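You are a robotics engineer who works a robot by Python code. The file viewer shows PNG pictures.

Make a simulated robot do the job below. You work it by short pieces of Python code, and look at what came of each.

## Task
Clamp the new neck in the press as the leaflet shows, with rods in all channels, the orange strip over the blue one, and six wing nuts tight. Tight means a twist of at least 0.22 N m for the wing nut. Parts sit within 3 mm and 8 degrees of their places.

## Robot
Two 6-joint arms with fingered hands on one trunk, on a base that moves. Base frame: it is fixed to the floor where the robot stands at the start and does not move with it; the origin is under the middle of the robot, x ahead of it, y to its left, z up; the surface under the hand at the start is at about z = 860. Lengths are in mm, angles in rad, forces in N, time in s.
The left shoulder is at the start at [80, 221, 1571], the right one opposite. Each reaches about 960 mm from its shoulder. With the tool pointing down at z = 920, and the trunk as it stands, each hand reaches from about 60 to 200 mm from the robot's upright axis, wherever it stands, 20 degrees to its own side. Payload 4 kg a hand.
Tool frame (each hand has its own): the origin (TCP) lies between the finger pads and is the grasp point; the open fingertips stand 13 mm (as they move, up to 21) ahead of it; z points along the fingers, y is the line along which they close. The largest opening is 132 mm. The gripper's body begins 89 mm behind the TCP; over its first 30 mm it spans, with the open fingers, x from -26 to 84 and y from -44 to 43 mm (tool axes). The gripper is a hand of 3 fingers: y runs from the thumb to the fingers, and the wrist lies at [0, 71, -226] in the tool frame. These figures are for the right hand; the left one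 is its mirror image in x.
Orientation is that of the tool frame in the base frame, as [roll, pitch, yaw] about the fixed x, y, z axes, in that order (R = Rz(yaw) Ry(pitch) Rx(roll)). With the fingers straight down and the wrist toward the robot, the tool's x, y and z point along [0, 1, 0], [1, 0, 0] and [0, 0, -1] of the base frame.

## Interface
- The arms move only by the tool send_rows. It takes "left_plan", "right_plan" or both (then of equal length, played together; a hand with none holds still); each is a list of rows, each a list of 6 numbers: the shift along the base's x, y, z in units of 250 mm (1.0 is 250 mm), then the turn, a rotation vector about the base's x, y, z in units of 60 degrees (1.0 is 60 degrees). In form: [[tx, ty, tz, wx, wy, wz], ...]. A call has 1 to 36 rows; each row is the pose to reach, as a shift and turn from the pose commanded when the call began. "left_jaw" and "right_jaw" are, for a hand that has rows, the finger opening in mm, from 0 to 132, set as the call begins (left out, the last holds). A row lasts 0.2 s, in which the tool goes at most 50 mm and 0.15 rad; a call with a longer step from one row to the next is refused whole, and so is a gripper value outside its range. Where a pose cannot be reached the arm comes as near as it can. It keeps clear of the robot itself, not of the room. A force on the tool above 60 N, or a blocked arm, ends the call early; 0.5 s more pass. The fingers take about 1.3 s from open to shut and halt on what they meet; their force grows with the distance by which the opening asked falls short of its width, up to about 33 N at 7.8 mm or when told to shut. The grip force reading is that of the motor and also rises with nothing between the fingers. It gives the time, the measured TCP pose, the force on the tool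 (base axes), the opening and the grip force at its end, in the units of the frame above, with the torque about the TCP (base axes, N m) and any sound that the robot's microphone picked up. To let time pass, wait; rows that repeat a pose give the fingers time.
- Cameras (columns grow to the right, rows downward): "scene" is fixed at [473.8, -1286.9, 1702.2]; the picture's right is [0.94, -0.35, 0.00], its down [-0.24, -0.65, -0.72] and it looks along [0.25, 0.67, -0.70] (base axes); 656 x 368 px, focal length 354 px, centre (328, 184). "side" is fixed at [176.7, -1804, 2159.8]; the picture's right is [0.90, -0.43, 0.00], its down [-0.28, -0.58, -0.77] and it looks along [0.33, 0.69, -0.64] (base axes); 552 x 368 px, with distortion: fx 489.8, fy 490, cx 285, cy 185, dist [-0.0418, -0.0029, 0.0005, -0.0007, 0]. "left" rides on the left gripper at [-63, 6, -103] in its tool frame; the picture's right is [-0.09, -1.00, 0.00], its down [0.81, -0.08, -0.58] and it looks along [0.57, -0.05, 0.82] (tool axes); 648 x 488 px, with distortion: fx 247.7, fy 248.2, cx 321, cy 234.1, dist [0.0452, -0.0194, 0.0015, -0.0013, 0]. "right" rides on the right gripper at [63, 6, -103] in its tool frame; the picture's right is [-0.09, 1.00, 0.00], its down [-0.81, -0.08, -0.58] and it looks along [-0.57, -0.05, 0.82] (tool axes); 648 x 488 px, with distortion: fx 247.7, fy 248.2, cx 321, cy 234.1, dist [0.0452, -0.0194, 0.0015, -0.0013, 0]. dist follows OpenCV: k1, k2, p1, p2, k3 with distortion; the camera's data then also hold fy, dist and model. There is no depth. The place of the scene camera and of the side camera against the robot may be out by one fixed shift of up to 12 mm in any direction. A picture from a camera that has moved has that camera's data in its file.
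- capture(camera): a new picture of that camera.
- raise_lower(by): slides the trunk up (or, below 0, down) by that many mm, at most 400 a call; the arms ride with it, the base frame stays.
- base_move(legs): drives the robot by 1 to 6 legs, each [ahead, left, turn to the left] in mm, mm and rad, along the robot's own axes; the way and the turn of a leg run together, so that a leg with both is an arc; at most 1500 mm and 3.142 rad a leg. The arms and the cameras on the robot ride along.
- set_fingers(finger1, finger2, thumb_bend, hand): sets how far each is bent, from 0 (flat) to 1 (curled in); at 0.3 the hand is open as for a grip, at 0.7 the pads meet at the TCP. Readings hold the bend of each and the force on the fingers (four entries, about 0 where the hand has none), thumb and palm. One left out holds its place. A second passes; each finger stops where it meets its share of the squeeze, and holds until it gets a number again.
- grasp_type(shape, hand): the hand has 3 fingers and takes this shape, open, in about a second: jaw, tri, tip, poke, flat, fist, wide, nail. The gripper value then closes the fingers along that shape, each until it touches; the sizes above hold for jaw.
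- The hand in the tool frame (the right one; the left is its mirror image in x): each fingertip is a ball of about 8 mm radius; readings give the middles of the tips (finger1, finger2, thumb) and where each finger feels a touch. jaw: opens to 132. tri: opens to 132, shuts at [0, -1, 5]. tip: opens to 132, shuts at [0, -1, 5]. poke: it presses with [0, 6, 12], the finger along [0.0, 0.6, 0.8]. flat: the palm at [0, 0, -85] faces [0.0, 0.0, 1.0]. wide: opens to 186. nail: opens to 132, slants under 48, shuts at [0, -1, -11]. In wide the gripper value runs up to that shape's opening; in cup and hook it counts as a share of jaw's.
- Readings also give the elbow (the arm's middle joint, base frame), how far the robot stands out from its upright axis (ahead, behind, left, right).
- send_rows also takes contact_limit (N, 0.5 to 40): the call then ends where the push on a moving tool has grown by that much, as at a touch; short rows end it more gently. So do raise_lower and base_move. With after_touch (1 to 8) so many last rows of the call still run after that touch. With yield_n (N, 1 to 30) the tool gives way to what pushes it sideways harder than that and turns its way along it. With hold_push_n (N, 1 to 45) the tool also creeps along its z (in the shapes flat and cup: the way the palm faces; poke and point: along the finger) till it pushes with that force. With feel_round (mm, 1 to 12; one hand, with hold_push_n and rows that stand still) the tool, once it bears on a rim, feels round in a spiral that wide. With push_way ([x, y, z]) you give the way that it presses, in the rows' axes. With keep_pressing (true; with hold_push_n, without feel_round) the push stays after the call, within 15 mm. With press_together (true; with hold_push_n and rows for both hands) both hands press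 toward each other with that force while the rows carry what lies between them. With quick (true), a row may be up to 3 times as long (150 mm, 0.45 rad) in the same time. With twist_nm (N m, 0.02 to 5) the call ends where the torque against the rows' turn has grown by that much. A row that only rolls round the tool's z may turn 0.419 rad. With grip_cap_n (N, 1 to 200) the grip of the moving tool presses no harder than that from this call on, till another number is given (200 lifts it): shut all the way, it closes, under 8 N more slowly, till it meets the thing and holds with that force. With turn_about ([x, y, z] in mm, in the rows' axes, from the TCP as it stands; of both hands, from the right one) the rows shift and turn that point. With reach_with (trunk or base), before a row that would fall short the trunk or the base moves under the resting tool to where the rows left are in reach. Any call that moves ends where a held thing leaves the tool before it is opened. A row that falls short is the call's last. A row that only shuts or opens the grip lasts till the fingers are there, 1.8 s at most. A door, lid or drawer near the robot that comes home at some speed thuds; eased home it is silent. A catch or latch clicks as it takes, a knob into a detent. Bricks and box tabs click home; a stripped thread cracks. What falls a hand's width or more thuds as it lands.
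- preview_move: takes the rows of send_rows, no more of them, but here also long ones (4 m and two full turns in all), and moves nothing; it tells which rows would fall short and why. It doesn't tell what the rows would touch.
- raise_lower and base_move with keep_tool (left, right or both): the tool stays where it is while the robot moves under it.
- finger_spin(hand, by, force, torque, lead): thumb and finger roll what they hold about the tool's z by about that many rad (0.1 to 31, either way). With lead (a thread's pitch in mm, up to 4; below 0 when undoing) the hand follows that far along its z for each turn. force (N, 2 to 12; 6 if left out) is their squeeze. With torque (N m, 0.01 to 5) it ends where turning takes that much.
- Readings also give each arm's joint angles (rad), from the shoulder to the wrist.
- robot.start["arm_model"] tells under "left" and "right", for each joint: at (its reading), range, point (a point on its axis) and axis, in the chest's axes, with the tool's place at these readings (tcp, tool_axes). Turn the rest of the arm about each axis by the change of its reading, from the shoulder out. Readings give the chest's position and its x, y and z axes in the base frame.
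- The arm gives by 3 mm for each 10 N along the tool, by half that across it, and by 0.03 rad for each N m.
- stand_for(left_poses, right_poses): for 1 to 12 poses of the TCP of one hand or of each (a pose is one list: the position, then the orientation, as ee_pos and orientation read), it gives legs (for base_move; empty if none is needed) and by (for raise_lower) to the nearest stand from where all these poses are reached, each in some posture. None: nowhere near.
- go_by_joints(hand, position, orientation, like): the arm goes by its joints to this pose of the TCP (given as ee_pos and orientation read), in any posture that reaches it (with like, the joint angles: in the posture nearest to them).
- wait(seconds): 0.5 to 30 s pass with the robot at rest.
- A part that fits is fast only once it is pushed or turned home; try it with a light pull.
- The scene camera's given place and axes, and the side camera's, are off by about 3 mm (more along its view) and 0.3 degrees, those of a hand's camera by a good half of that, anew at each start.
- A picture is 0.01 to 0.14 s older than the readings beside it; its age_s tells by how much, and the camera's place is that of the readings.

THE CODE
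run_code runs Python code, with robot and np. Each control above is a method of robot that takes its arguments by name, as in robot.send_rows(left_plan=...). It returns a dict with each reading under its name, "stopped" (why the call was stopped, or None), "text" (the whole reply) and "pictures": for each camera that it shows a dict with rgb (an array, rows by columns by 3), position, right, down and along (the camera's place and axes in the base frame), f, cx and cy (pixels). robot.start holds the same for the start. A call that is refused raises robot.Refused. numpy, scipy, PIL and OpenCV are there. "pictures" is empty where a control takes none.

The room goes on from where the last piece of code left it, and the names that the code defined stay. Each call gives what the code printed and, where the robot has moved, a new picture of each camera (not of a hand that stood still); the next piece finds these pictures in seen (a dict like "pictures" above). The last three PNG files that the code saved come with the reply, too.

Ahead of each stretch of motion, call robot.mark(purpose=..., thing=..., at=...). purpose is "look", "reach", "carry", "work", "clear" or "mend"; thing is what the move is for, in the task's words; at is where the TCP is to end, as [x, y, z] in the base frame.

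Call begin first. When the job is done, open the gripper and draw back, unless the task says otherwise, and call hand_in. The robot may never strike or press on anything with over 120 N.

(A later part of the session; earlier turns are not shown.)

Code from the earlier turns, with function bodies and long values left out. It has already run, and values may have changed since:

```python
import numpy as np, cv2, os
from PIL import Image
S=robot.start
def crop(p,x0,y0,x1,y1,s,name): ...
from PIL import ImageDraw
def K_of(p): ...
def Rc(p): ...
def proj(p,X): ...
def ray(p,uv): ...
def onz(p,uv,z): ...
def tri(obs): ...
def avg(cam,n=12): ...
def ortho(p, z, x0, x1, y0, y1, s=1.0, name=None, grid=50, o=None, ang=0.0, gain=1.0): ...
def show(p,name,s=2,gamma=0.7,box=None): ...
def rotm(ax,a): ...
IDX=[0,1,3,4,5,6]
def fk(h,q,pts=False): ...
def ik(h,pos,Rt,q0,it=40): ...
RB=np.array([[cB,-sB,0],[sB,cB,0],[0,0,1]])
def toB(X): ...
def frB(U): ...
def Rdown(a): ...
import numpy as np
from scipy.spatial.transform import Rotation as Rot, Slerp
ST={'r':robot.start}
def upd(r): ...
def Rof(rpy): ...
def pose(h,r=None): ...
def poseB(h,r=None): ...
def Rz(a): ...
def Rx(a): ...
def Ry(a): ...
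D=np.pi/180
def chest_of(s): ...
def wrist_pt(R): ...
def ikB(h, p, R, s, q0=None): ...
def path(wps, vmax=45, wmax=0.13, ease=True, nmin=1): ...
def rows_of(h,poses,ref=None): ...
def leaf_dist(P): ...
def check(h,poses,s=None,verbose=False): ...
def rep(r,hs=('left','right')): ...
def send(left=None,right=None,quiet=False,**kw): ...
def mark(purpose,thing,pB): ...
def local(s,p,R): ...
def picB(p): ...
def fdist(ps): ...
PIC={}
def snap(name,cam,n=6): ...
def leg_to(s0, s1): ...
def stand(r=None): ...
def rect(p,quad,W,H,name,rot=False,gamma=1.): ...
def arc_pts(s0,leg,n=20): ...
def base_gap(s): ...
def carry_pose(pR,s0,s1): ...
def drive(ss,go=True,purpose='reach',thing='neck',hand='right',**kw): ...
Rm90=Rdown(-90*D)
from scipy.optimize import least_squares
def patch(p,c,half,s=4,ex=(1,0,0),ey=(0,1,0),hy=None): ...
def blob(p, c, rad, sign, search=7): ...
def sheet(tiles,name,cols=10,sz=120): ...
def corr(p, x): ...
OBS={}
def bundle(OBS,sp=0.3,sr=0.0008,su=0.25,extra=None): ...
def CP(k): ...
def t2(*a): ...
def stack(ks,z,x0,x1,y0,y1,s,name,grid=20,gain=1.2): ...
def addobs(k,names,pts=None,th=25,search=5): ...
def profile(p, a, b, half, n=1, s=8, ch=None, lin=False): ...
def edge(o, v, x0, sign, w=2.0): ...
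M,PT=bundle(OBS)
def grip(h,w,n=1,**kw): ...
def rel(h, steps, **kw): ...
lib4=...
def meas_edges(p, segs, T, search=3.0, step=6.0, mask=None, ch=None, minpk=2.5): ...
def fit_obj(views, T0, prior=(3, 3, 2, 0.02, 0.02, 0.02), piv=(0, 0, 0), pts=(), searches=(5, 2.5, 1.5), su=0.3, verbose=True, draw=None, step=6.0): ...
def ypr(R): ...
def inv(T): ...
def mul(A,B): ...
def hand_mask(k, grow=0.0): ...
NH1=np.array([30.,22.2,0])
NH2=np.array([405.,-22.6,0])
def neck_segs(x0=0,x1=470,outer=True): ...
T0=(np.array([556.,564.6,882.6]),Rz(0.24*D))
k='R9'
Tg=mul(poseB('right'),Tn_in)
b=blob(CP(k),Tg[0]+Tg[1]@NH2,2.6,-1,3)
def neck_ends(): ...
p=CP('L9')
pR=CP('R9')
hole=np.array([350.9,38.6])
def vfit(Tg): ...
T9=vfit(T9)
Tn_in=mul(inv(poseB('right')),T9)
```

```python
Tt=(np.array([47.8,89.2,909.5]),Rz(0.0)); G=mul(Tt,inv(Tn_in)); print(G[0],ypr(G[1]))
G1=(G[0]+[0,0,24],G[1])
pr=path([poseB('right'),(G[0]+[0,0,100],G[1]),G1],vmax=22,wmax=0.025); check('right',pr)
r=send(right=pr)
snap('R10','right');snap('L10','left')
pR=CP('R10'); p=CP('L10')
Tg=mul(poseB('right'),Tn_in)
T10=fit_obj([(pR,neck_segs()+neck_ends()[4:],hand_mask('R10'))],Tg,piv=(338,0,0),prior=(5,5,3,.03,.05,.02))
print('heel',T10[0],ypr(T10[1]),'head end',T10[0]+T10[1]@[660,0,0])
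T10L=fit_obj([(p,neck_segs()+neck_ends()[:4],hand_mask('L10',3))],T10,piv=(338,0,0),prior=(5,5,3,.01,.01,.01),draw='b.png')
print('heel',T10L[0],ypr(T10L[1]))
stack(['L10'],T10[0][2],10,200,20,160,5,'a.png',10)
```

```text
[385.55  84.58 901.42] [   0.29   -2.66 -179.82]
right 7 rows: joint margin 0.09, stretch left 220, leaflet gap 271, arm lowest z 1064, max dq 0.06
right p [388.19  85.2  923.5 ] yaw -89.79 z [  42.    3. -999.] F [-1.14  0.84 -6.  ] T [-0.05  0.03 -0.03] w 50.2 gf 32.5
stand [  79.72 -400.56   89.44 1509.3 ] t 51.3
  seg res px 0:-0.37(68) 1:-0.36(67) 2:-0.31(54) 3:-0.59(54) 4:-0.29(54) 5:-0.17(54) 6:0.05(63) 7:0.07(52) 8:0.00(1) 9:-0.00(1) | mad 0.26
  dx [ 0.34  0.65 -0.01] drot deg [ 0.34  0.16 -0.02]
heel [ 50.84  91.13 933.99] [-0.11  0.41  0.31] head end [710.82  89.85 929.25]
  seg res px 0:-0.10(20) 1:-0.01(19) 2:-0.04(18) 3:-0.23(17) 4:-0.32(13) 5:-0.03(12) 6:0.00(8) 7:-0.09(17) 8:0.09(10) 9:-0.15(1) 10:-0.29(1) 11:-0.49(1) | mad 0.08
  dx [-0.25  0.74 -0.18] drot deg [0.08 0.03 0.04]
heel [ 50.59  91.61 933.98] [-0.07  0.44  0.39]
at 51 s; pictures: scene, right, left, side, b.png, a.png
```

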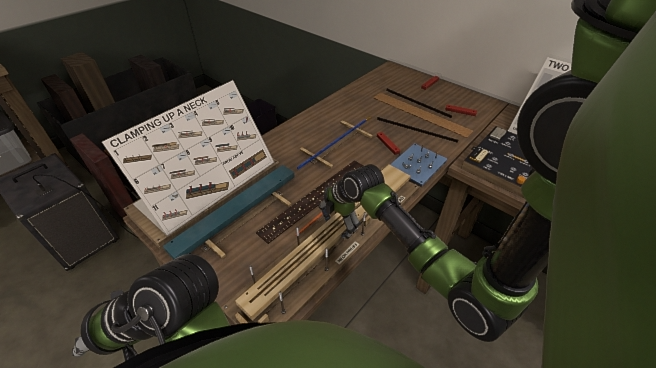

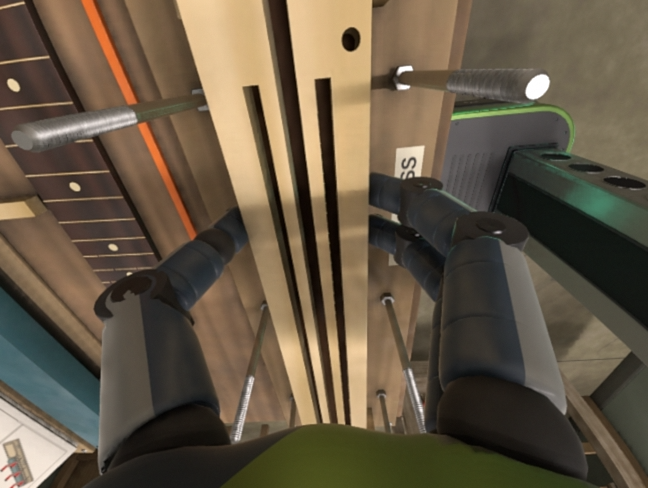

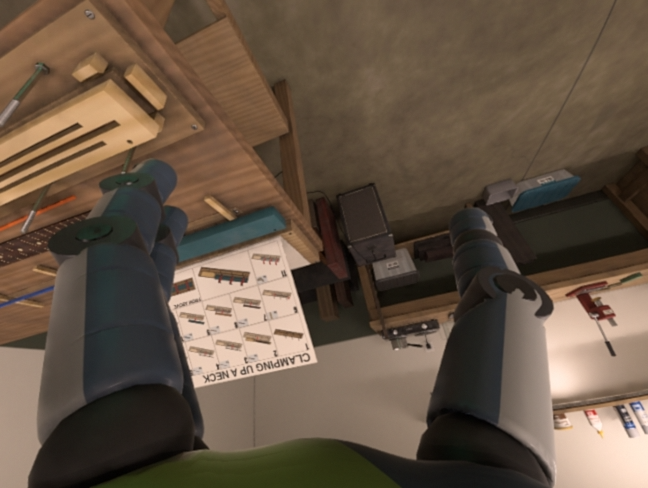

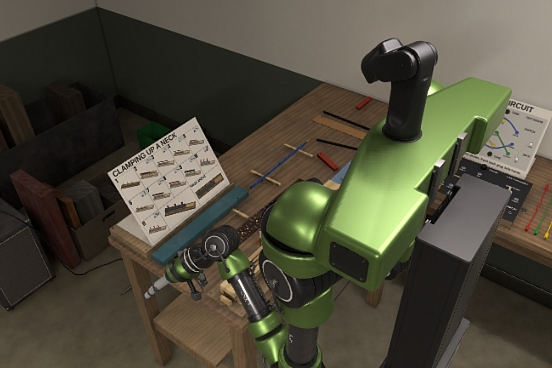

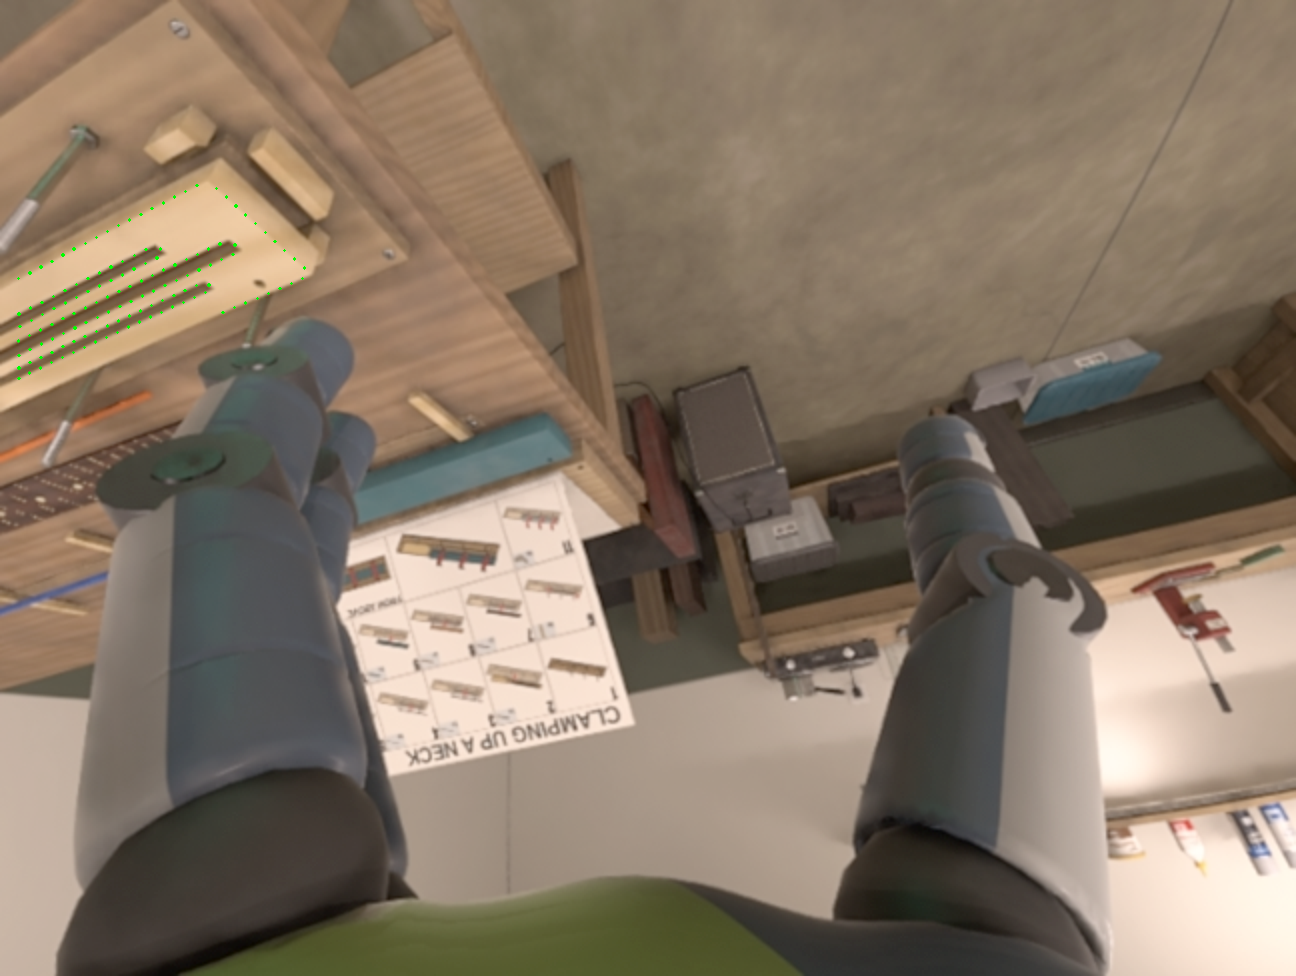

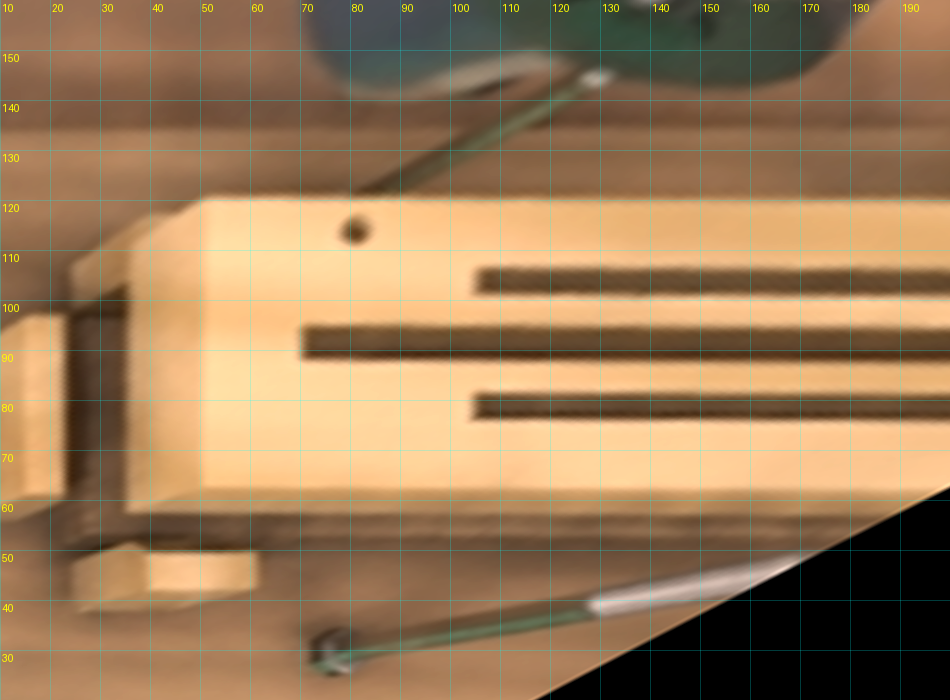

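```python
print('stop edge',onz(p,proj(p,[22.5,79,T10[0][2]]),903),'stud tips',onz(pR,[537.5,87],973),onz(pR,[21,139],973))
c=np.array([-2.9,-1.4,0,0,-0.35*D,0.05*D])
r=rel('right',[c*.6+[0,0,-2,0,0,0]]+[c+[0,0,-k,0,0,0] for k in (5,9,13,17,20,23,25,27,29)],contact_limit=5)
snap('R11','right');snap('L11','left')
T11=fit_obj([(CP('R11'),neck_segs()+neck_ends()[4:],hand_mask('R11'))],mul(poseB('right'),Tn_in),piv=(338,0,0),prior=(5,5,3,.03,.05,.02))
print('heel',T11[0],ypr(T11[1]),'head end',T11[0]+T11[1]@[660,0,0])
T11L=fit_obj([(CP('L11'),neck_segs()+neck_ends()[:4],hand_mask('L11',3))],T11,piv=(338,0,0),prior=(5,5,3,.01,.01,.01))
print('heel',T11L[0],ypr(T11L[1]))
```

```text
stop edge [ 42.85  89.41 903.  ] stud tips [440.84  34.61 973.  ] [440.84 145.77 973.  ]
STOPPED: stopped in row 7 (right hand): the force on the tool changed by as much as was asked; the commanded pose now lies on the row's line, as far along as the tool got
right p [384.73  82.97 909.1 ] yaw -89.73 z [  53.    2. -999.] F [-1.95  0.81 -4.1 ] T [-0.09  0.05 -0.02] w 50.1 gf 33.5
stand [  79.27 -400.55   89.44 1509.2 ] t 53.3
  seg res px 0:-0.35(68) 1:-0.39(68) 2:-0.32(54) 3:-0.65(54) 4:-0.33(55) 5:-0.16(55) 6:0.05(63) 7:0.06(53) 8:0.03(1) 9:-0.04(1) | mad 0.26
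  dx [ 1.54  1.22 -1.54] drot deg [ 0.05 -0.39  0.09]
heel [ 48.52  88.48 911.09] [ 0.06 -0.77 -0.04] head end [708.46  89.14 919.97]
  seg res px 0:-0.08(21) 1:-0.00(20) 2:-0.06(19) 3:-0.33(18) 4:-0.33(15) 5:-0.05(14) 6:-0.08(24) 7:-0.07(19) 8:0.18(10) 9:0.05(1) 10:-0.05(1) 11:-0.20(1) | mad 0.09
  dx [-0.89  0.92  0.45] drot deg [ 0.14 -0.01 -0.04]
heel [ 47.62  89.66 911.48] [ 0.01 -0.78  0.11]
at 53 s; pictures: scene, right, side
```

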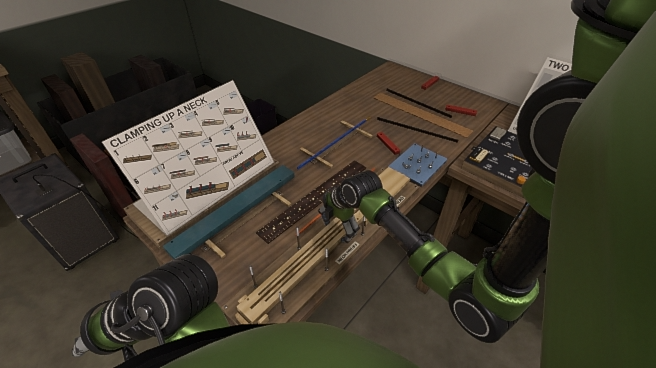

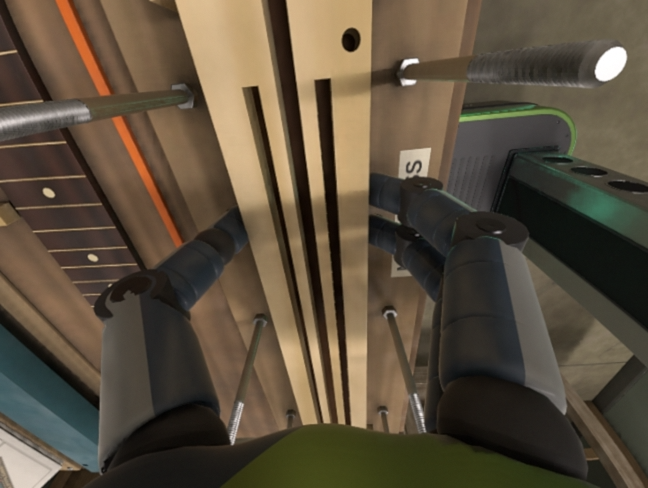

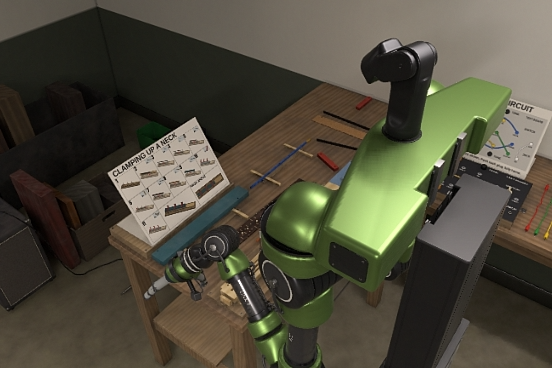

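```python
r=rel('right',[[-.5,0,-1.5,0,.2*D,0],[-1,0,-3.5,0,.45*D,0],[-1,0,-5.5,0,.7*D,0],[-1,0,-7.5,0,.7*D,0],[-1,0,-9,0,.7*D,0],[-1,0,-10.5,0,.7*D,0]],contact_limit=10)
snap('R12','right');snap('L12','left')
T11=fit_obj([(CP('R12'),neck_segs()+neck_ends()[4:],hand_mask('R12'))],mul(poseB('right'),Tn_in),piv=(338,0,0),prior=(5,5,3,.03,.05,.02))
print('heel',T11[0],ypr(T11[1]),'head end',T11[0]+T11[1]@[660,0,0])
T11L=fit_obj([(CP('L12'),neck_segs()+neck_ends()[:4],hand_mask('L12',3))],T11,piv=(338,0,0),prior=(5,5,3,.01,.01,.01))
print('heel',T11L[0],ypr(T11L[1]))
show(PIC['L12'],'b.png',4,0.8,(0,0,230,230))
```

```text
STOPPED: stopped in row 6 (right hand): the force on the tool changed by as much as was asked; the commanded pose now lies on the row's line, as far along as the tool got
right p [384.77  82.83 903.3 ] yaw -89.57 z [  37.   -0. -999.] F [-0.85  0.11 -1.8 ] T [-0.06  0.03  0.01] w 50.2 gf 33.0
stand [  79.5  -400.56   89.44 1509.2 ] t 55.3
  seg res px 0:-0.36(68) 1:-0.38(68) 2:-0.31(54) 3:-0.63(54) 4:-0.33(55) 5:-0.16(55) 6:0.04(63) 7:0.04(53) 8:0.11(1) 9:-0.12(1) | mad 0.27
  dx [ 1.36  1.12 -0.68] drot deg [ 0.03 -0.44  0.07]
heel [ 48.44  87.41 911.27] [ 0.2   0.1  -0.19] head end [708.44  89.75 910.09]
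  seg res px 0:-0.09(21) 1:-0.04(20) 2:-0.05(19) 3:-0.35(18) 4:-0.30(15) 5:-0.05(14) 6:-0.06(27) 7:-0.08(19) 8:0.12(10) 9:-0.05(1) 10:-0.09(1) 11:-0.26(1) | mad 0.09
  dx [-1.57  1.13  0.6 ] drot deg [ 0.16 -0.01 -0.02]
heel [ 46.86  88.67 911.79] [ 0.18  0.09 -0.03]
at 55 s; pictures: scene, right, side, b.png
```

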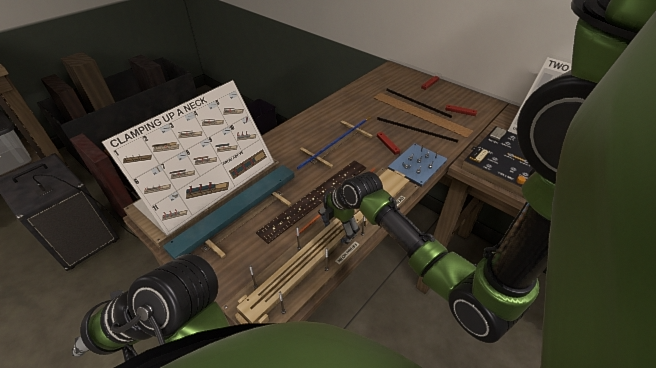

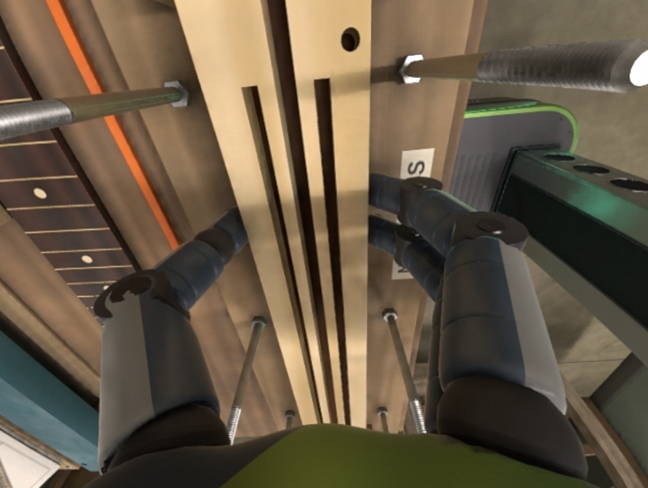

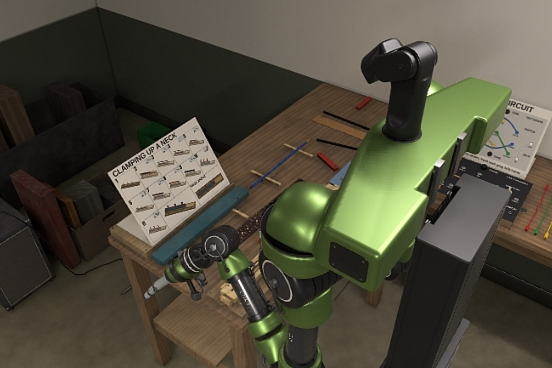

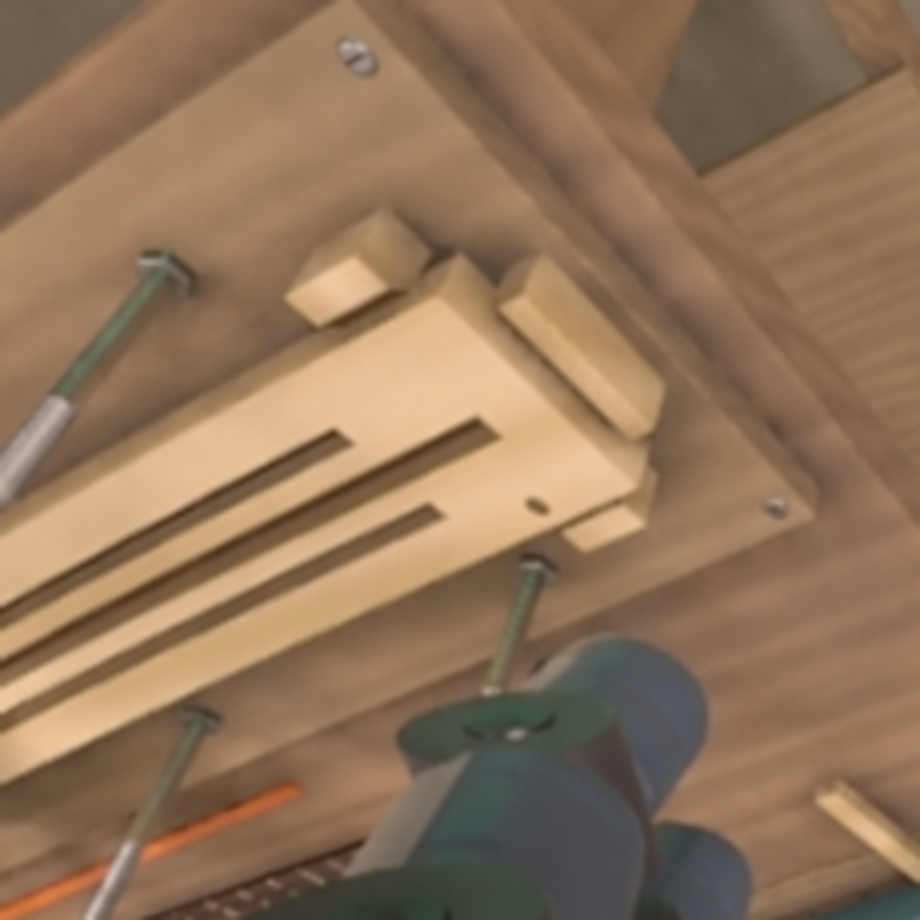

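```python
mark('clear','neck',[385,85,1040])
r=grip('right',76)
assert r['right_width']>70
p,R=poseB('right')
r=send(right=path([(p,R),(p+[0,2,60],R),(np.array([390,88,1040.]),Rm90)],vmax=35))
snap('R13','right');snap('L13','left')
TN=fit_obj([(CP('R13'),neck_segs()+neck_ends(),hand_mask('R13'))],T11,piv=(338,0,0),prior=(5,5,1,.005,.002,.02),draw='a.png'); print('heel',TN[0],ypr(TN[1]))
TL=fit_obj([(CP('L13'),neck_segs()+neck_ends()[:4],hand_mask('L13',3))],TN,piv=(100,0,0),prior=(5,5,1,.005,.002,.02)); print('heel',TL[0],ypr(TL[1]))
for s_ in ([600,-240,90,1510],[610,-220,90,1510]):
  print(s_,base_gap(np.array(s_)))
  for nm,p_,a in [('truss',[745,386,884],-90),('truss up',[745,386,990],-90),('place',[290,89.5,915],-90),('place up',[290,89.5,1000],-90),('orange',[515,192,873],-90),('carb1',[1008,205,873],192.5),('carb2',[1187,308,873],179),('carb2up',[1187,308,980],179),('cork',[1125,260,873],180),('fret',[465,252,873],-92)]:
    q,mg,sl,Ps=ikB('right',p_,Rdown(a*D),s_); print('  ',nm,q[IDX],round(mg,2),round(sl),np.round(Ps[2]))
ortho(CP('R3'),250,-800,0,-500,300,1.2,'b.png',50,gain=1.5);
```

```text
right p [383.82  82.55 902.8 ] yaw -89.67 z [  39.    5. -999.] F [ 0.22 -0.23  0.7 ] T [ 0.02 -0.    0.03] w 76.5 gf 0.0
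stand [  77.9  -401.63   89.44 1511.1 ] t 56.7
  tips [[12.1, 46.3, 4.9], [-11.9, 45.9, 4.9], [-0.1, -47.6, 3.7]] ff [0.0, 0.1, 0.0, 0.1, 0.1, 0.0] touch None
right p [ 390.34   87.11 1039.5 ] yaw -90.03 z [   -4.     0. -1000.] F [ 0.32 -1.31 -0.4 ] T [ 0.02  0.01 -0.01] w 76.3 gf 0.1
stand [  78.09 -401.5    89.44 1511.1 ] t 58.5
  seg res px 0:0.23(50) 1:0.10(50) 2:0.35(41) 3:-0.03(41) 4:-0.07(41) 5:0.25(41) 6:-0.16(57) 7:-0.07(56) 8:0.02(5) 9:0.15(1) 10:-0.08(1) 11:0.06(1) 12:-0.07(1) 13:0.12(1) | mad 0.15
  dx [-1.68  0.57 -0.15] drot deg [ 0.03 -0.02 -0.11]
heel [ 46.76  88.63 911.03] [ 0.09  0.09 -0.15]
  seg res px 0:-0.09(21) 1:-0.00(20) 2:-0.03(19) 3:-0.34(18) 4:-0.33(15) 5:-0.08(14) 6:-0.04(27) 7:-0.08(19) 8:0.11(10) 9:-0.06(1) 10:-0.12(1) 11:-0.15(1) | mad 0.09
  dx [0.49 0.57 0.08] drot deg [ 0.02 -0.    0.09]
heel [ 47.25  89.06 911.1 ] [ 0.18  0.08 -0.13]
[600, -240, 90, 1510] [ 249.  155.   25. 1467.  330.  135.]
   truss [-0.15  0.28  1.24 -0.13 -0.84 -2.93] 0.07 93 [ 798.  -21. 1162.]
   truss up [-0.15  0.28  1.55 -0.11 -1.15 -2.98] 0.02 155 [ 798.  -20. 1162.]
   place [-1.24  0.52  0.96 -0.68 -1.3  -1.77] 0.62 50 [ 611.  -89. 1205.]
   place up [-1.24  0.51  1.24 -0.65 -1.5  -1.93] 0.5 93 [ 616.  -91. 1201.]
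   orange [-0.82  0.09  1.46 -0.55 -1.11 -2.18] 0.82 135 [ 766. -110. 1141.]
   carb1 [ 0.33 -0.03  1.6  -0.62 -1.23 -2.01] 0.77 166 [ 828. -134. 1135.]
   carb2 [ 0.56  0.56  0.77 -0.69 -1.04 -1.85] 0.73 28 [ 943.   36. 1215.]
   carb2up [ 0.56  0.49  1.2  -0.6  -1.33 -2.08] 0.67 86 [ 932.   19. 1200.]
   cork [ 0.51  0.29  1.2  -0.65 -1.19 -1.93] 0.82 86 [ 889.  -35. 1163.]
   fret [-0.81  0.33  1.14 -0.58 -1.05 -2.11] 0.89 77 [ 706.  -52. 1169.]
[610, -220, 90, 1510] [ 255.  135.   15. 1450.  310.  125.]
   truss [-0.18  0.23  1.31 -0.15 -0.87 -2.9 ] 0.1 107 [ 807.  -20. 1155.]
   truss up [-0.18  0.23  1.61 -0.13 -1.17 -2.95] 0.05 170 [ 807.  -18. 1156.]
   place [-1.28  0.54  0.94 -0.68 -1.32 -1.74] 0.58 47 [ 614.  -76. 1208.]
   place up [-1.28  0.52  1.22 -0.66 -1.52 -1.9 ] 0.49 90 [ 620.  -78. 1204.]
   orange [-0.88  0.08  1.48 -0.57 -1.14 -2.13] 0.87 140 [ 778.  -97. 1140.]
   carb1 [ 0.32 -0.09  1.66 -0.63 -1.24 -2.  ] 0.77 181 [ 831. -135. 1134.]
   carb2 [ 0.57  0.47  0.93 -0.67 -1.09 -1.9 ] 0.89 46 [ 938.   31. 1194.]
   carb2up [ 0.57  0.43  1.31 -0.6  -1.36 -2.11] 0.64 105 [ 931.   20. 1186.]
   cork [ 0.51  0.22  1.29 -0.65 -1.21 -1.94] 0.8 103 [ 887.  -36. 1154.]
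   fret [-0.85  0.31  1.17 -0.59 -1.08 -2.08] 0.92 81 [ 717.  -41. 1165.]
at 59 s; pictures: scene, right, side, a.png, b.png
```

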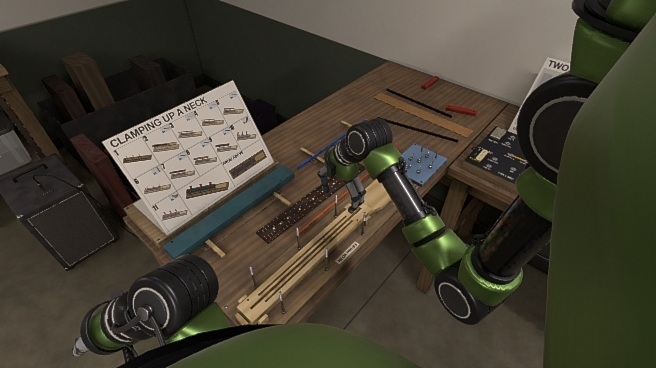

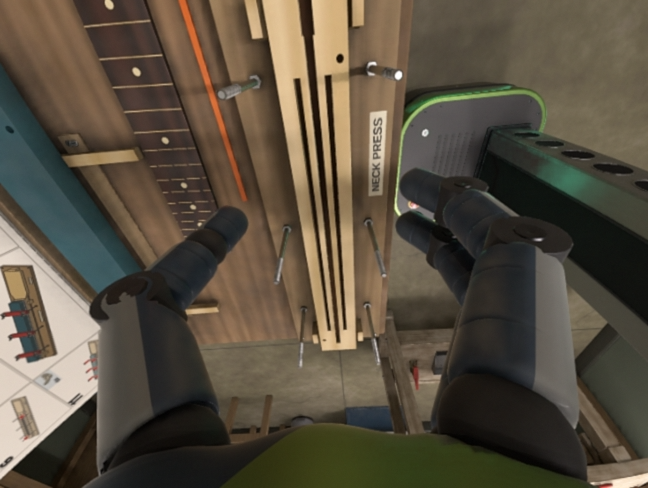

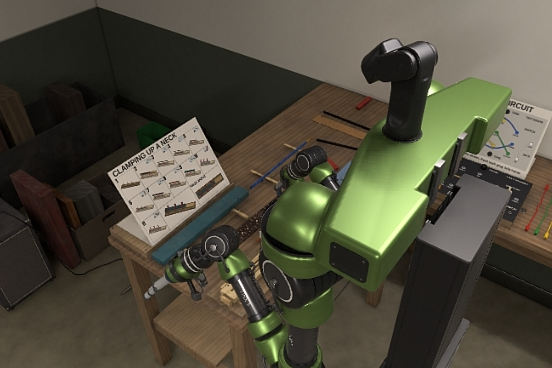

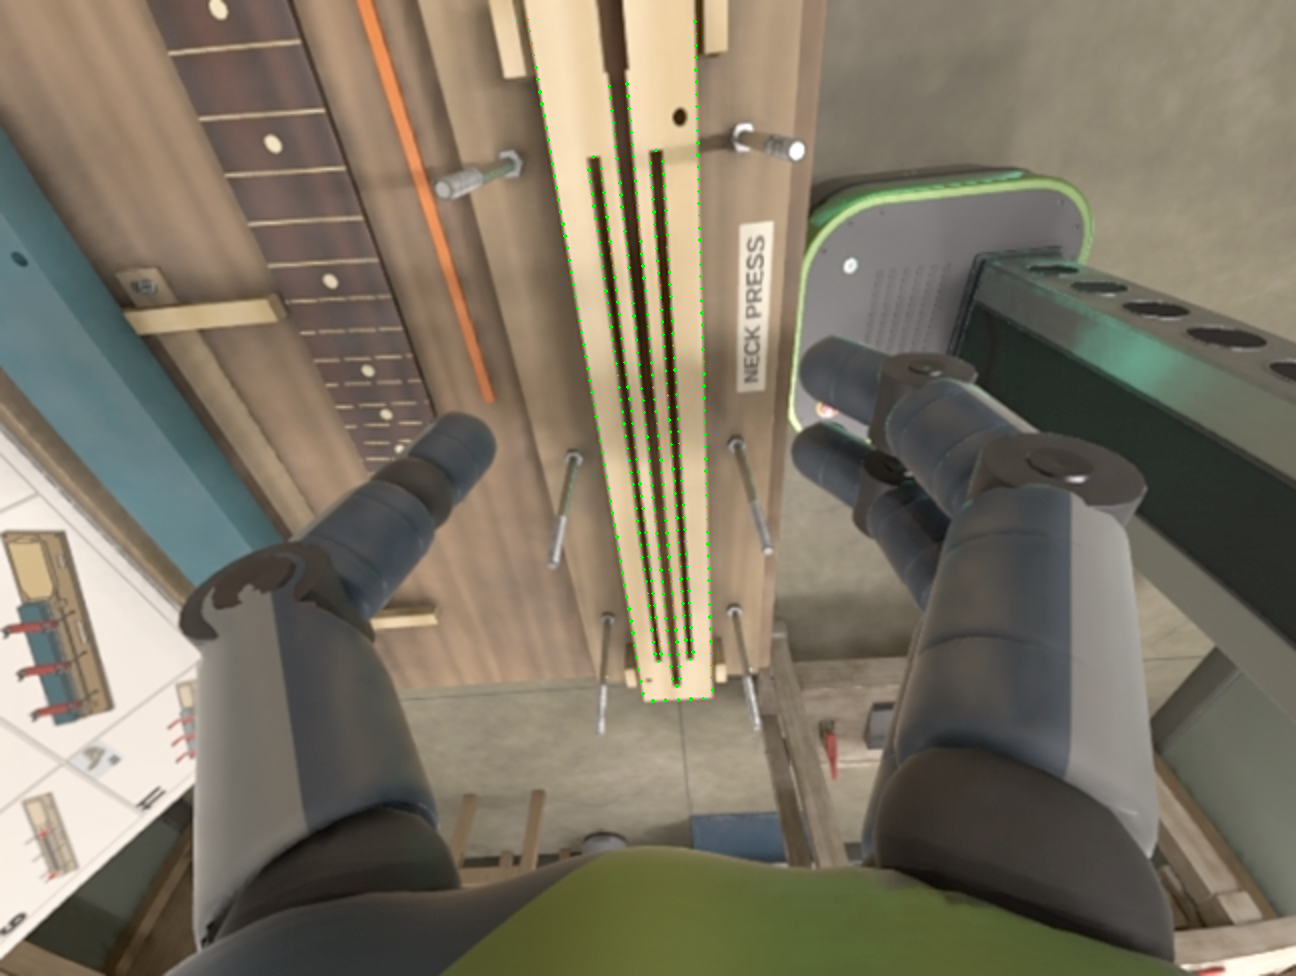

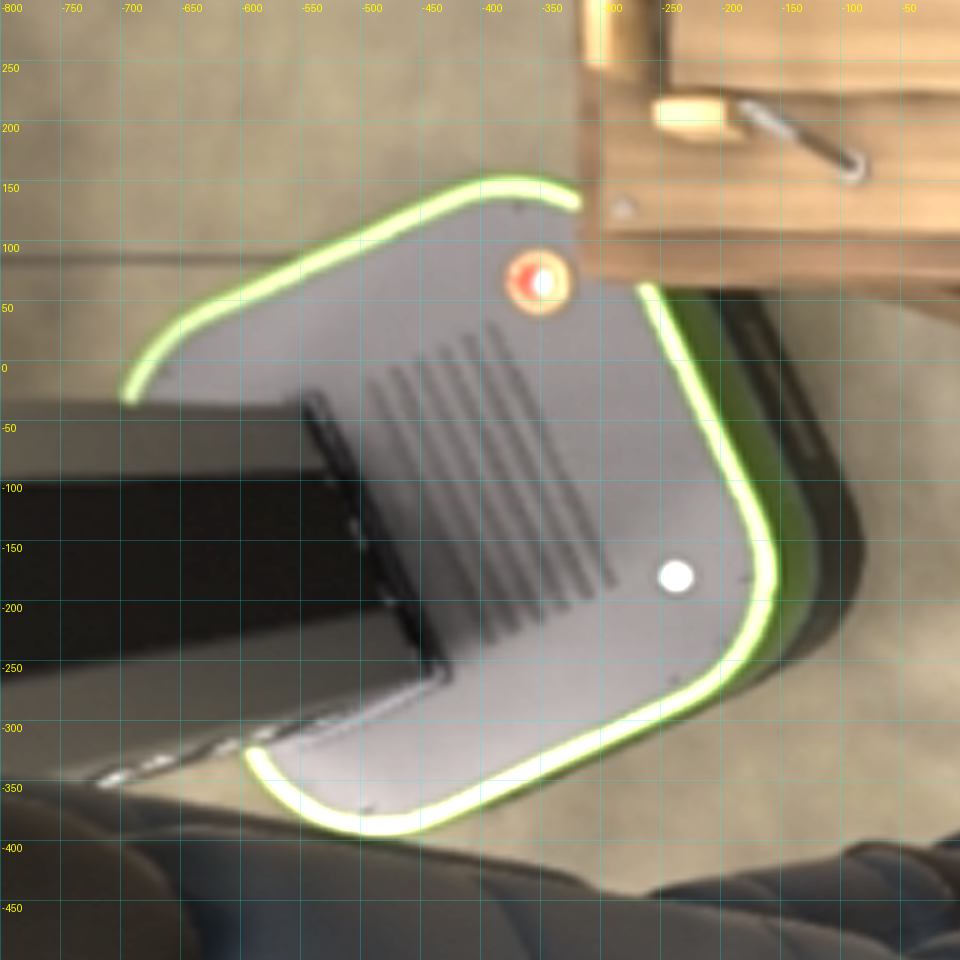

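```python
def toolpt(k,uv,x):
    p=CP(k); h='right' if k[0]=='R' else 'left'; t,R=poseB(h,p['st']); o=R.T@(p['position']-t); d=R.T@ray(p,uv)[0]
    return o+d*(x-o[0])/d[0]
for nm,uv,x in [('f1 PIP',(453,223),23),('f1 PIP out',(488,232),23),('f1 DIP',(384,186),21),('f1 tip',(338,193),12),('f1 link out',(540,370),18),('th PIP',(188,268),12),('th PIP out',(155,285),12),('th tip',(298,217),0),('th link out',(122,420),5)]:
    print('shut',nm,toolpt('R6',uv,x))
for nm,uv,x in [('f1 PIP',(489,227),23),('f1 PIP out',(529,236),23),('f1 DIP',(423,183),21),('th PIP',(130,292),12),('th PIP out',(94,312),12)]:
    print('58',nm,toolpt('R7',uv,x))
for nm,uv,x in [('f1 PIP',(531,232),23),('f1 PIP out',(572,243),23),('th PIP',(125,292),12),('th PIP out',(89,312),12)]:
    print('76',nm,toolpt('R13',uv,x))
show(PIC['R6'],'a.png',2,0.6)
```

```text
shut f1 PIP [ 23.    41.2  -44.58]
shut f1 PIP out [ 23.    47.81 -49.96]
shut f1 DIP [ 21.    28.63 -12.14]
shut f1 tip [12.   10.6   3.71]
shut f1 link out [ 18.    40.23 -82.62]
shut th PIP [ 12.   -41.87 -42.86]
shut th PIP out [ 12.   -49.12 -49.67]
shut th tip [  0.   -10.58   4.68]
shut th link out [  5.   -40.99 -82.64]
58 f1 PIP [ 23.    49.53 -48.36]
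58 f1 PIP out [ 23.    56.38 -53.39]
58 f1 DIP [ 21.    43.99 -13.5 ]
58 th PIP [ 12.   -54.97 -52.18]
58 th PIP out [ 12.   -60.96 -58.88]
76 f1 PIP [ 23.    55.08 -54.06]
76 f1 PIP out [ 23.    60.68 -59.25]
76 th PIP [ 12.   -57.12 -54.3 ]
76 th PIP out [ 12.   -62.86 -60.91]
at 59 s; pictures: a.png
```

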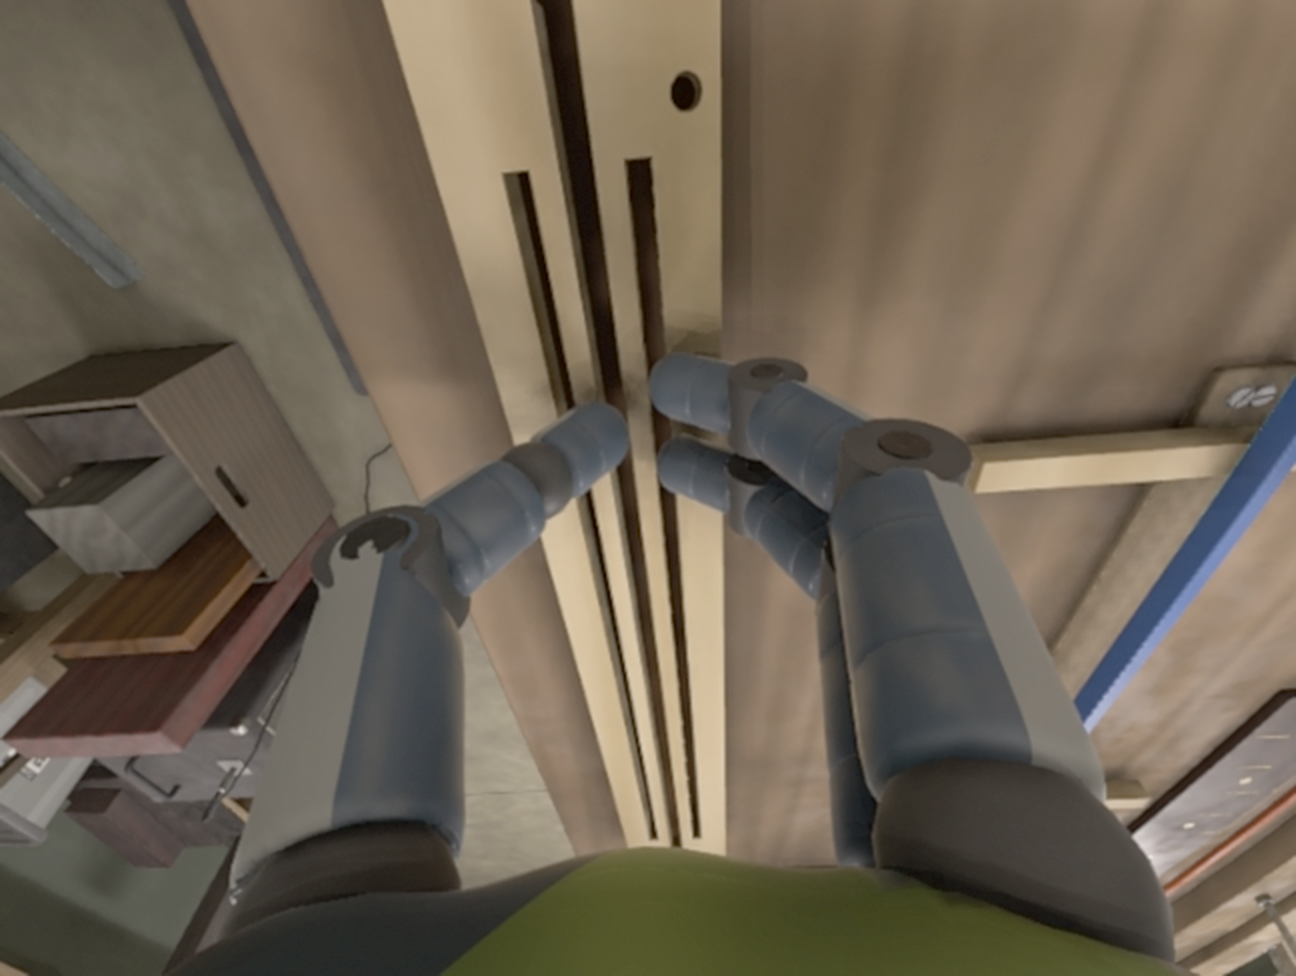

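```python
TOOLCAM={}
for h,k in (('left','L13'),('right','R13')):
    p=CP(k); t,R=poseB(h,p['st']); TOOLCAM[h]=(R.T@(p['position']-t),Rc(p)@R); print(h,TOOLCAM[h][0],np.round(TOOLCAM[h][1],4).tolist())
def vcam(h,p,R):
    d={a:b for a,b in PIC['R13'].items() if a in('f','fy','cx','cy','dist')}; o,C=TOOLCAM[h]
    d['position']=p+R@o; d['right'],d['down'],d['along']=C@R.T; return d
def spheres(h,p,R,s):
    q,mg,sl,Ps=ikB(h,p,R,s); el,w=Ps[2],Ps[4]; sx=1 if h=='right' else -1
    pts=[(el,75)]+[(el+(w-el)*k,55) for k in (.2,.4,.6,.8,1)]+[(Ps[1]+(el-Ps[1])*k,60) for k in (.25,.5,.75)]
    pts+=[(p+R@np.array(o,float),rr) for o,rr in [((0,30,-160),50),((0,0,-105),45),((63*sx,6,-108),26),((0,58,-50),28),((0,-58,-50),18),((0,70,0),22),((0,-70,0),12)]]
    return np.array([a for a,b in pts]),np.array([b for a,b in pts]),mg,sl,q
def gap(A,B): return (np.linalg.norm(A[0][:,None]-B[0][None],axis=2)-A[1][:,None]-B[1][None]).min()
LM=np.zeros((488,648),np.uint8)
cv2.fillPoly(LM,[np.array([[25,487],[30,240],[100,160],[180,150],[195,220],[215,440],[420,420],[450,200],[500,200],[560,300],[560,487]])],1); LM[430:]=1
def best_view(s,targets,rights,box,n=6000,seed=0,side=None):
    rng=np.random.default_rng(seed); B=[spheres('right',p,R,s) for p,R in rights]; best=(1e9,None); x=None
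    for i in range(n):
        y=np.r_[rng.uniform([-250,-200,980],[100,200,1250]),rng.uniform(-40,40,2),rng.uniform(-180,180)] if (i<n/2 or x is None) else x+rng.normal(0,1,6)*[10,10,10,3,3,4]*rng.uniform(.2,2)
        p=y[:3]; R=Rx(y[3]*D)@Ry(y[4]*D)@Rdown(y[5]*D); c=vcam('left',p,R); uv=proj(c,targets)
        if (uv<15).any() or (uv[:,0]>632).any() or (uv[:,1]>470).any() or LM[uv[:,1].astype(int),uv[:,0].astype(int)].any(): continue
        A=spheres('left',p,R,s)
        if A[2]<0.15 or A[3]<20 or (side and A[4][6]*side<0): continue
        g=min(gap(A,b) for b in B)
        bd=(np.linalg.norm(np.maximum(0,np.maximum(np.array(box[0])-A[0],A[0]-np.array(box[1]))),axis=1)-A[1]).min()
        if g<50 or bd<25: continue
        d=np.mean(targets,0)-c['position']; cost=np.linalg.norm(d)**2/abs(d[2])
        if cost<best[0]: best=(cost,(p,R),g,bd,c['position'],A[4],y); x=y
    return best
S3=np.array([625,-225,90,1510.])
tg=np.array([[u,v,911] for u in (47,130) for v in (62,118)],float)
rights=[(np.array([u,v,z],float),Rm90) for u in (245,315) for v in (77,102) for z in (920,1000)]
for side in (-1,1):
    b=best_view(S3,tg,rights,([45,20,850],[760,400,1010]),side=side); print(side,b[0],b[2:])
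    if side==-1: bm=b
    else: bp=b
```

```text
left [ -61.72    5.5  -101.13] [[-0.0899, -0.9959, 0.0004], [0.8138, -0.0737, -0.5764], [0.5741, -0.0515, 0.8172]]
right [  63.65    5.97 -106.04] [[-0.0927, 0.9957, -0.001], [-0.814, -0.0763, -0.5758], [-0.5734, -0.0525, 0.8176]]
-1 511.92664336601257 (np.float64(50.08617233915933), np.float64(124.68398711647208), array([-117.63,  -53.38, 1117.24]), array([ 1.4 ,  0.82,  0.  ,  0.69,  0.12, -1.86, -2.22]), array([ -86.05,   37.76, 1048.23,   42.28,  -45.66,   65.09]))
1 564.1899258816727 (np.float64(52.44692846019609), np.float64(145.9300160046835), array([-190.24,   97.62, 1150.39]), array([ 1.28,  0.91,  0.  ,  0.7 ,  0.89, -1.86,  2.56]), array([ -75.94,  119.06, 1127.11,    2.15,  -48.08,  -75.72]))
at 59 s; pictures: none, as the robot has not moved
```

```python
s=stand()
r=drive([[400,-370,90],[625,-225,90]],thing='blue rod')
def jpath(h,p1,R1,s=None,q1=None,n=8):
    # waypoints along a straight line in joint space
    s=stand() if s is None else s; q0=np.array(ST['r'][h+'_joint angles']); q1=ikB(h,p1,R1,s)[0] if q1 is None else q1; c,C=chest_of(s); w=[poseB(h)]
    for k in np.linspace(0,1,n+1)[1:-1]:
        p,R=fk(h,q0+(q1-q0)*k); w.append((C@p+c,C@R))
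    return w+[(np.array(p1,float),R1)]
pl=path(jpath('left',*bm[1]),vmax=46); check('left',pl,verbose=True)
for z in (884,990): print(ikB('right',[767,386,z],Rm90,stand())[:3])
```

```text
legs [[33.088, -321.757, 0.01], [145.0, -225.0, 0.0]] gaps leg/shelf/leg2/amp/col/col2 [ 104.  140.    0. 1459.  315.  110.] leaflet gap [252. 295.]
left p [ 407.83  255.53 1140.9 ] yaw -23.03 z [   3.  424. -906.] F [-0.16 -0.94  1.3 ] T [0.02 0.02 0.03] w 131.8 gf 0.1
right p [ 931.86  266.27 1042.9 ] yaw -89.28 z [   -3.     1. -1000.] F [-0.46 -0.44 -0.1 ] T [-0.02  0.05 -0.04] w 76.3 gf 0.1
stand [ 627.88 -227.07   90.03 1510.8 ] t 62.4
0 [ 394.  264. 1129.] [-0.17 -0.06  2.32 -0.74 -1.64 -1.96] mg 0.24 slack 364 leaf 239 low 1065
1 [ 365.  279. 1108.] [-0.07 -0.    2.22 -0.69 -1.66 -1.98] mg 0.35 slack 333 leaf 217 low 1067
2 [ 329.  292. 1085.] [ 0.04  0.06  2.1  -0.62 -1.67 -2.  ] mg 0.33 slack 297 leaf 196 low 1070
3 [ 291.  300. 1064.] [ 0.16  0.13  1.97 -0.56 -1.69 -2.02] mg 0.32 slack 261 leaf 180 low 1075
4 [ 249.  300. 1046.] [ 0.28  0.19  1.86 -0.49 -1.7  -2.04] mg 0.30 slack 230 leaf 173 low 1081
5 [ 207.  298. 1032.] [ 0.39  0.26  1.72 -0.43 -1.72 -2.05] mg 0.29 slack 196 leaf 170 low 1090
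6 [ 165.  288. 1020.] [ 0.5   0.33  1.6  -0.37 -1.73 -2.07] mg 0.28 slack 167 leaf 175 low 1100
7 [ 123.  273. 1013.] [ 0.62  0.39  1.48 -0.3  -1.74 -2.09] mg 0.26 slack 140 leaf 183 low 1111
8 [  84.  251. 1008.] [ 0.73  0.45  1.36 -0.24 -1.75 -2.11] mg 0.25 slack 116 leaf 197 low 1122
9 [  47.  226. 1008.] [ 0.84  0.52  1.24 -0.18 -1.77 -2.13] mg 0.24 slack 94 leaf 217 low 1136
10 [  14.  196. 1009.] [ 0.95  0.58  1.13 -0.12 -1.78 -2.14] mg 0.22 slack 74 leaf 243 low 1150
11 [ -16.  163. 1013.] [ 1.06  0.64  1.01 -0.06 -1.79 -2.16] mg 0.21 slack 57 leaf 273 low 1164
12 [ -42.  127. 1021.] [ 1.16  0.7   0.9  -0.01 -1.81 -2.18] mg 0.20 slack 42 leaf 311 low 1171
13 [ -64.   89. 1031.] [ 1.26  0.76  0.79  0.05 -1.82 -2.19] mg 0.19 slack 30 leaf 354 low 1169
14 [ -79.   56. 1042.] [ 1.35  0.81  0.7   0.1  -1.83 -2.21] mg 0.18 slack 21 leaf 394 low 1169
15 [ -86.   38. 1048.] [ 1.39  0.84  0.65  0.12 -1.84 -2.22] mg 0.17 slack 17 leaf 415 low 1170
left 16 rows: joint margin 0.17, stretch left 17, leaflet gap 170, arm lowest z 1065, max dq 0.13
(array([-0.17,  0.25,  0.  ,  1.29, -0.14, -0.85, -2.91]), np.float64(0.08835801960108558), np.float64(101.4991551140871))
(array([-0.17,  0.25,  0.  ,  1.59, -0.12, -1.16, -2.96]), np.float64(0.04055881286511198), np.float64(164.3773948143279))
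at 62 s; pictures: scene, right, left, side
```

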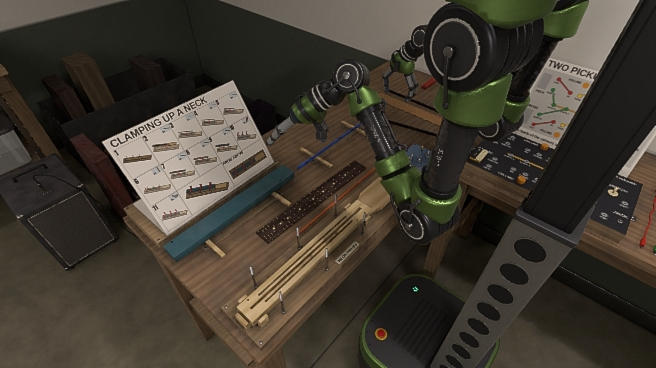

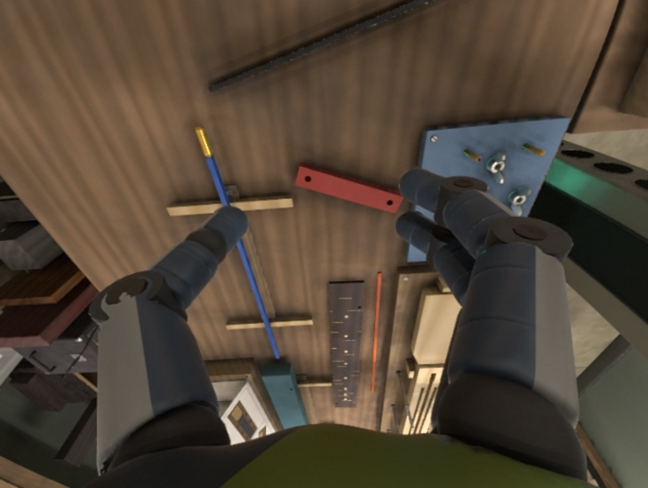

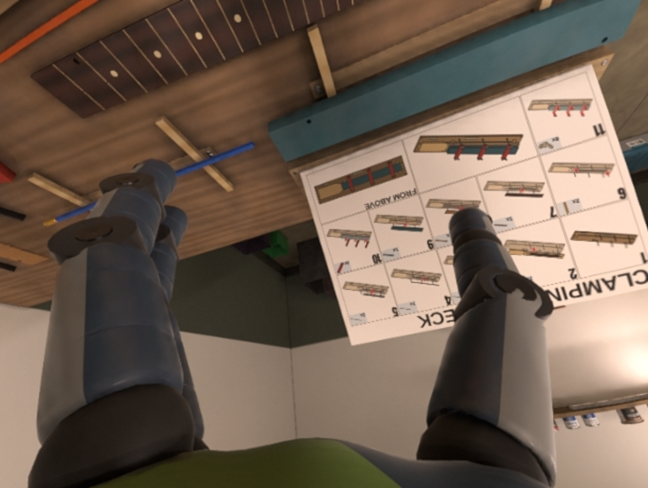

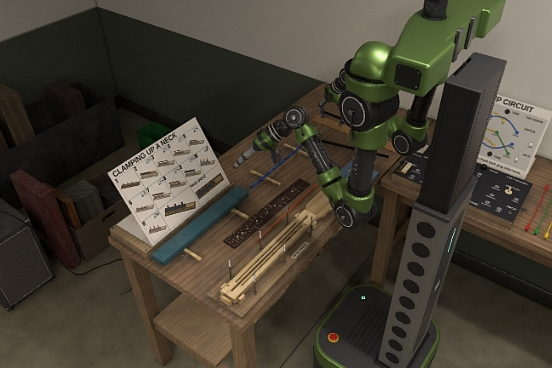

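```python
snap('R14','right');snap('L14','left')
w=jpath('left',*bm[1]); w=[(p+[0,0,55*np.sin(np.pi*i/(len(w)-1))],R) for i,(p,R) in enumerate(w)]
pl=path(w,vmax=46); check('left',pl)
mark('clear','left arm aside',pl[-1][0])
r=send(left=pl)
def gobj(h,p,R):
    q=ikB(h,p,R,stand())[0]
    r=upd(robot.go_by_joints(hand=h,position=[float(x) for x in frB(p)],orientation=[float(x) for x in Rot.from_matrix(RB@R).as_euler('xyz')],like=[float(x) for x in q])); rep(r,[h]); print(r[h+'_joint angles']); return r
mark('reach','blue rod',[767,386,886])
r=gobj('right',np.array([750,380,985.]),Rm90)
snap('R15','right');snap('L15','left')
```

```text
left 16 rows: joint margin 0.11, stretch left 17, leaflet gap 196, arm lowest z 1065, max dq 0.13
left p [ -83.87   38.89 1046.6 ] yaw 57.92 z [ 713.  468. -522.] F [-0.3  0.5  0. ] T [-0.02 -0.02 -0.02] w 131.8 gf 0.1
stand [ 628.47 -225.12   90.03 1510.6 ] t 66.6
right p [750.42 380.6  984.9 ] yaw -90.03 z [    0.     5. -1000.] F [-0.12  0.63  0.1 ] T [0.01 0.03 0.05] w 76.3 gf 0.0
stand [ 627.59 -224.42   90.02 1510.2 ] t 74.3
[-0.213, 0.225, 0.0, 1.625, -0.148, -1.161, -2.916]
at 74 s; pictures: scene, right, left, side
```

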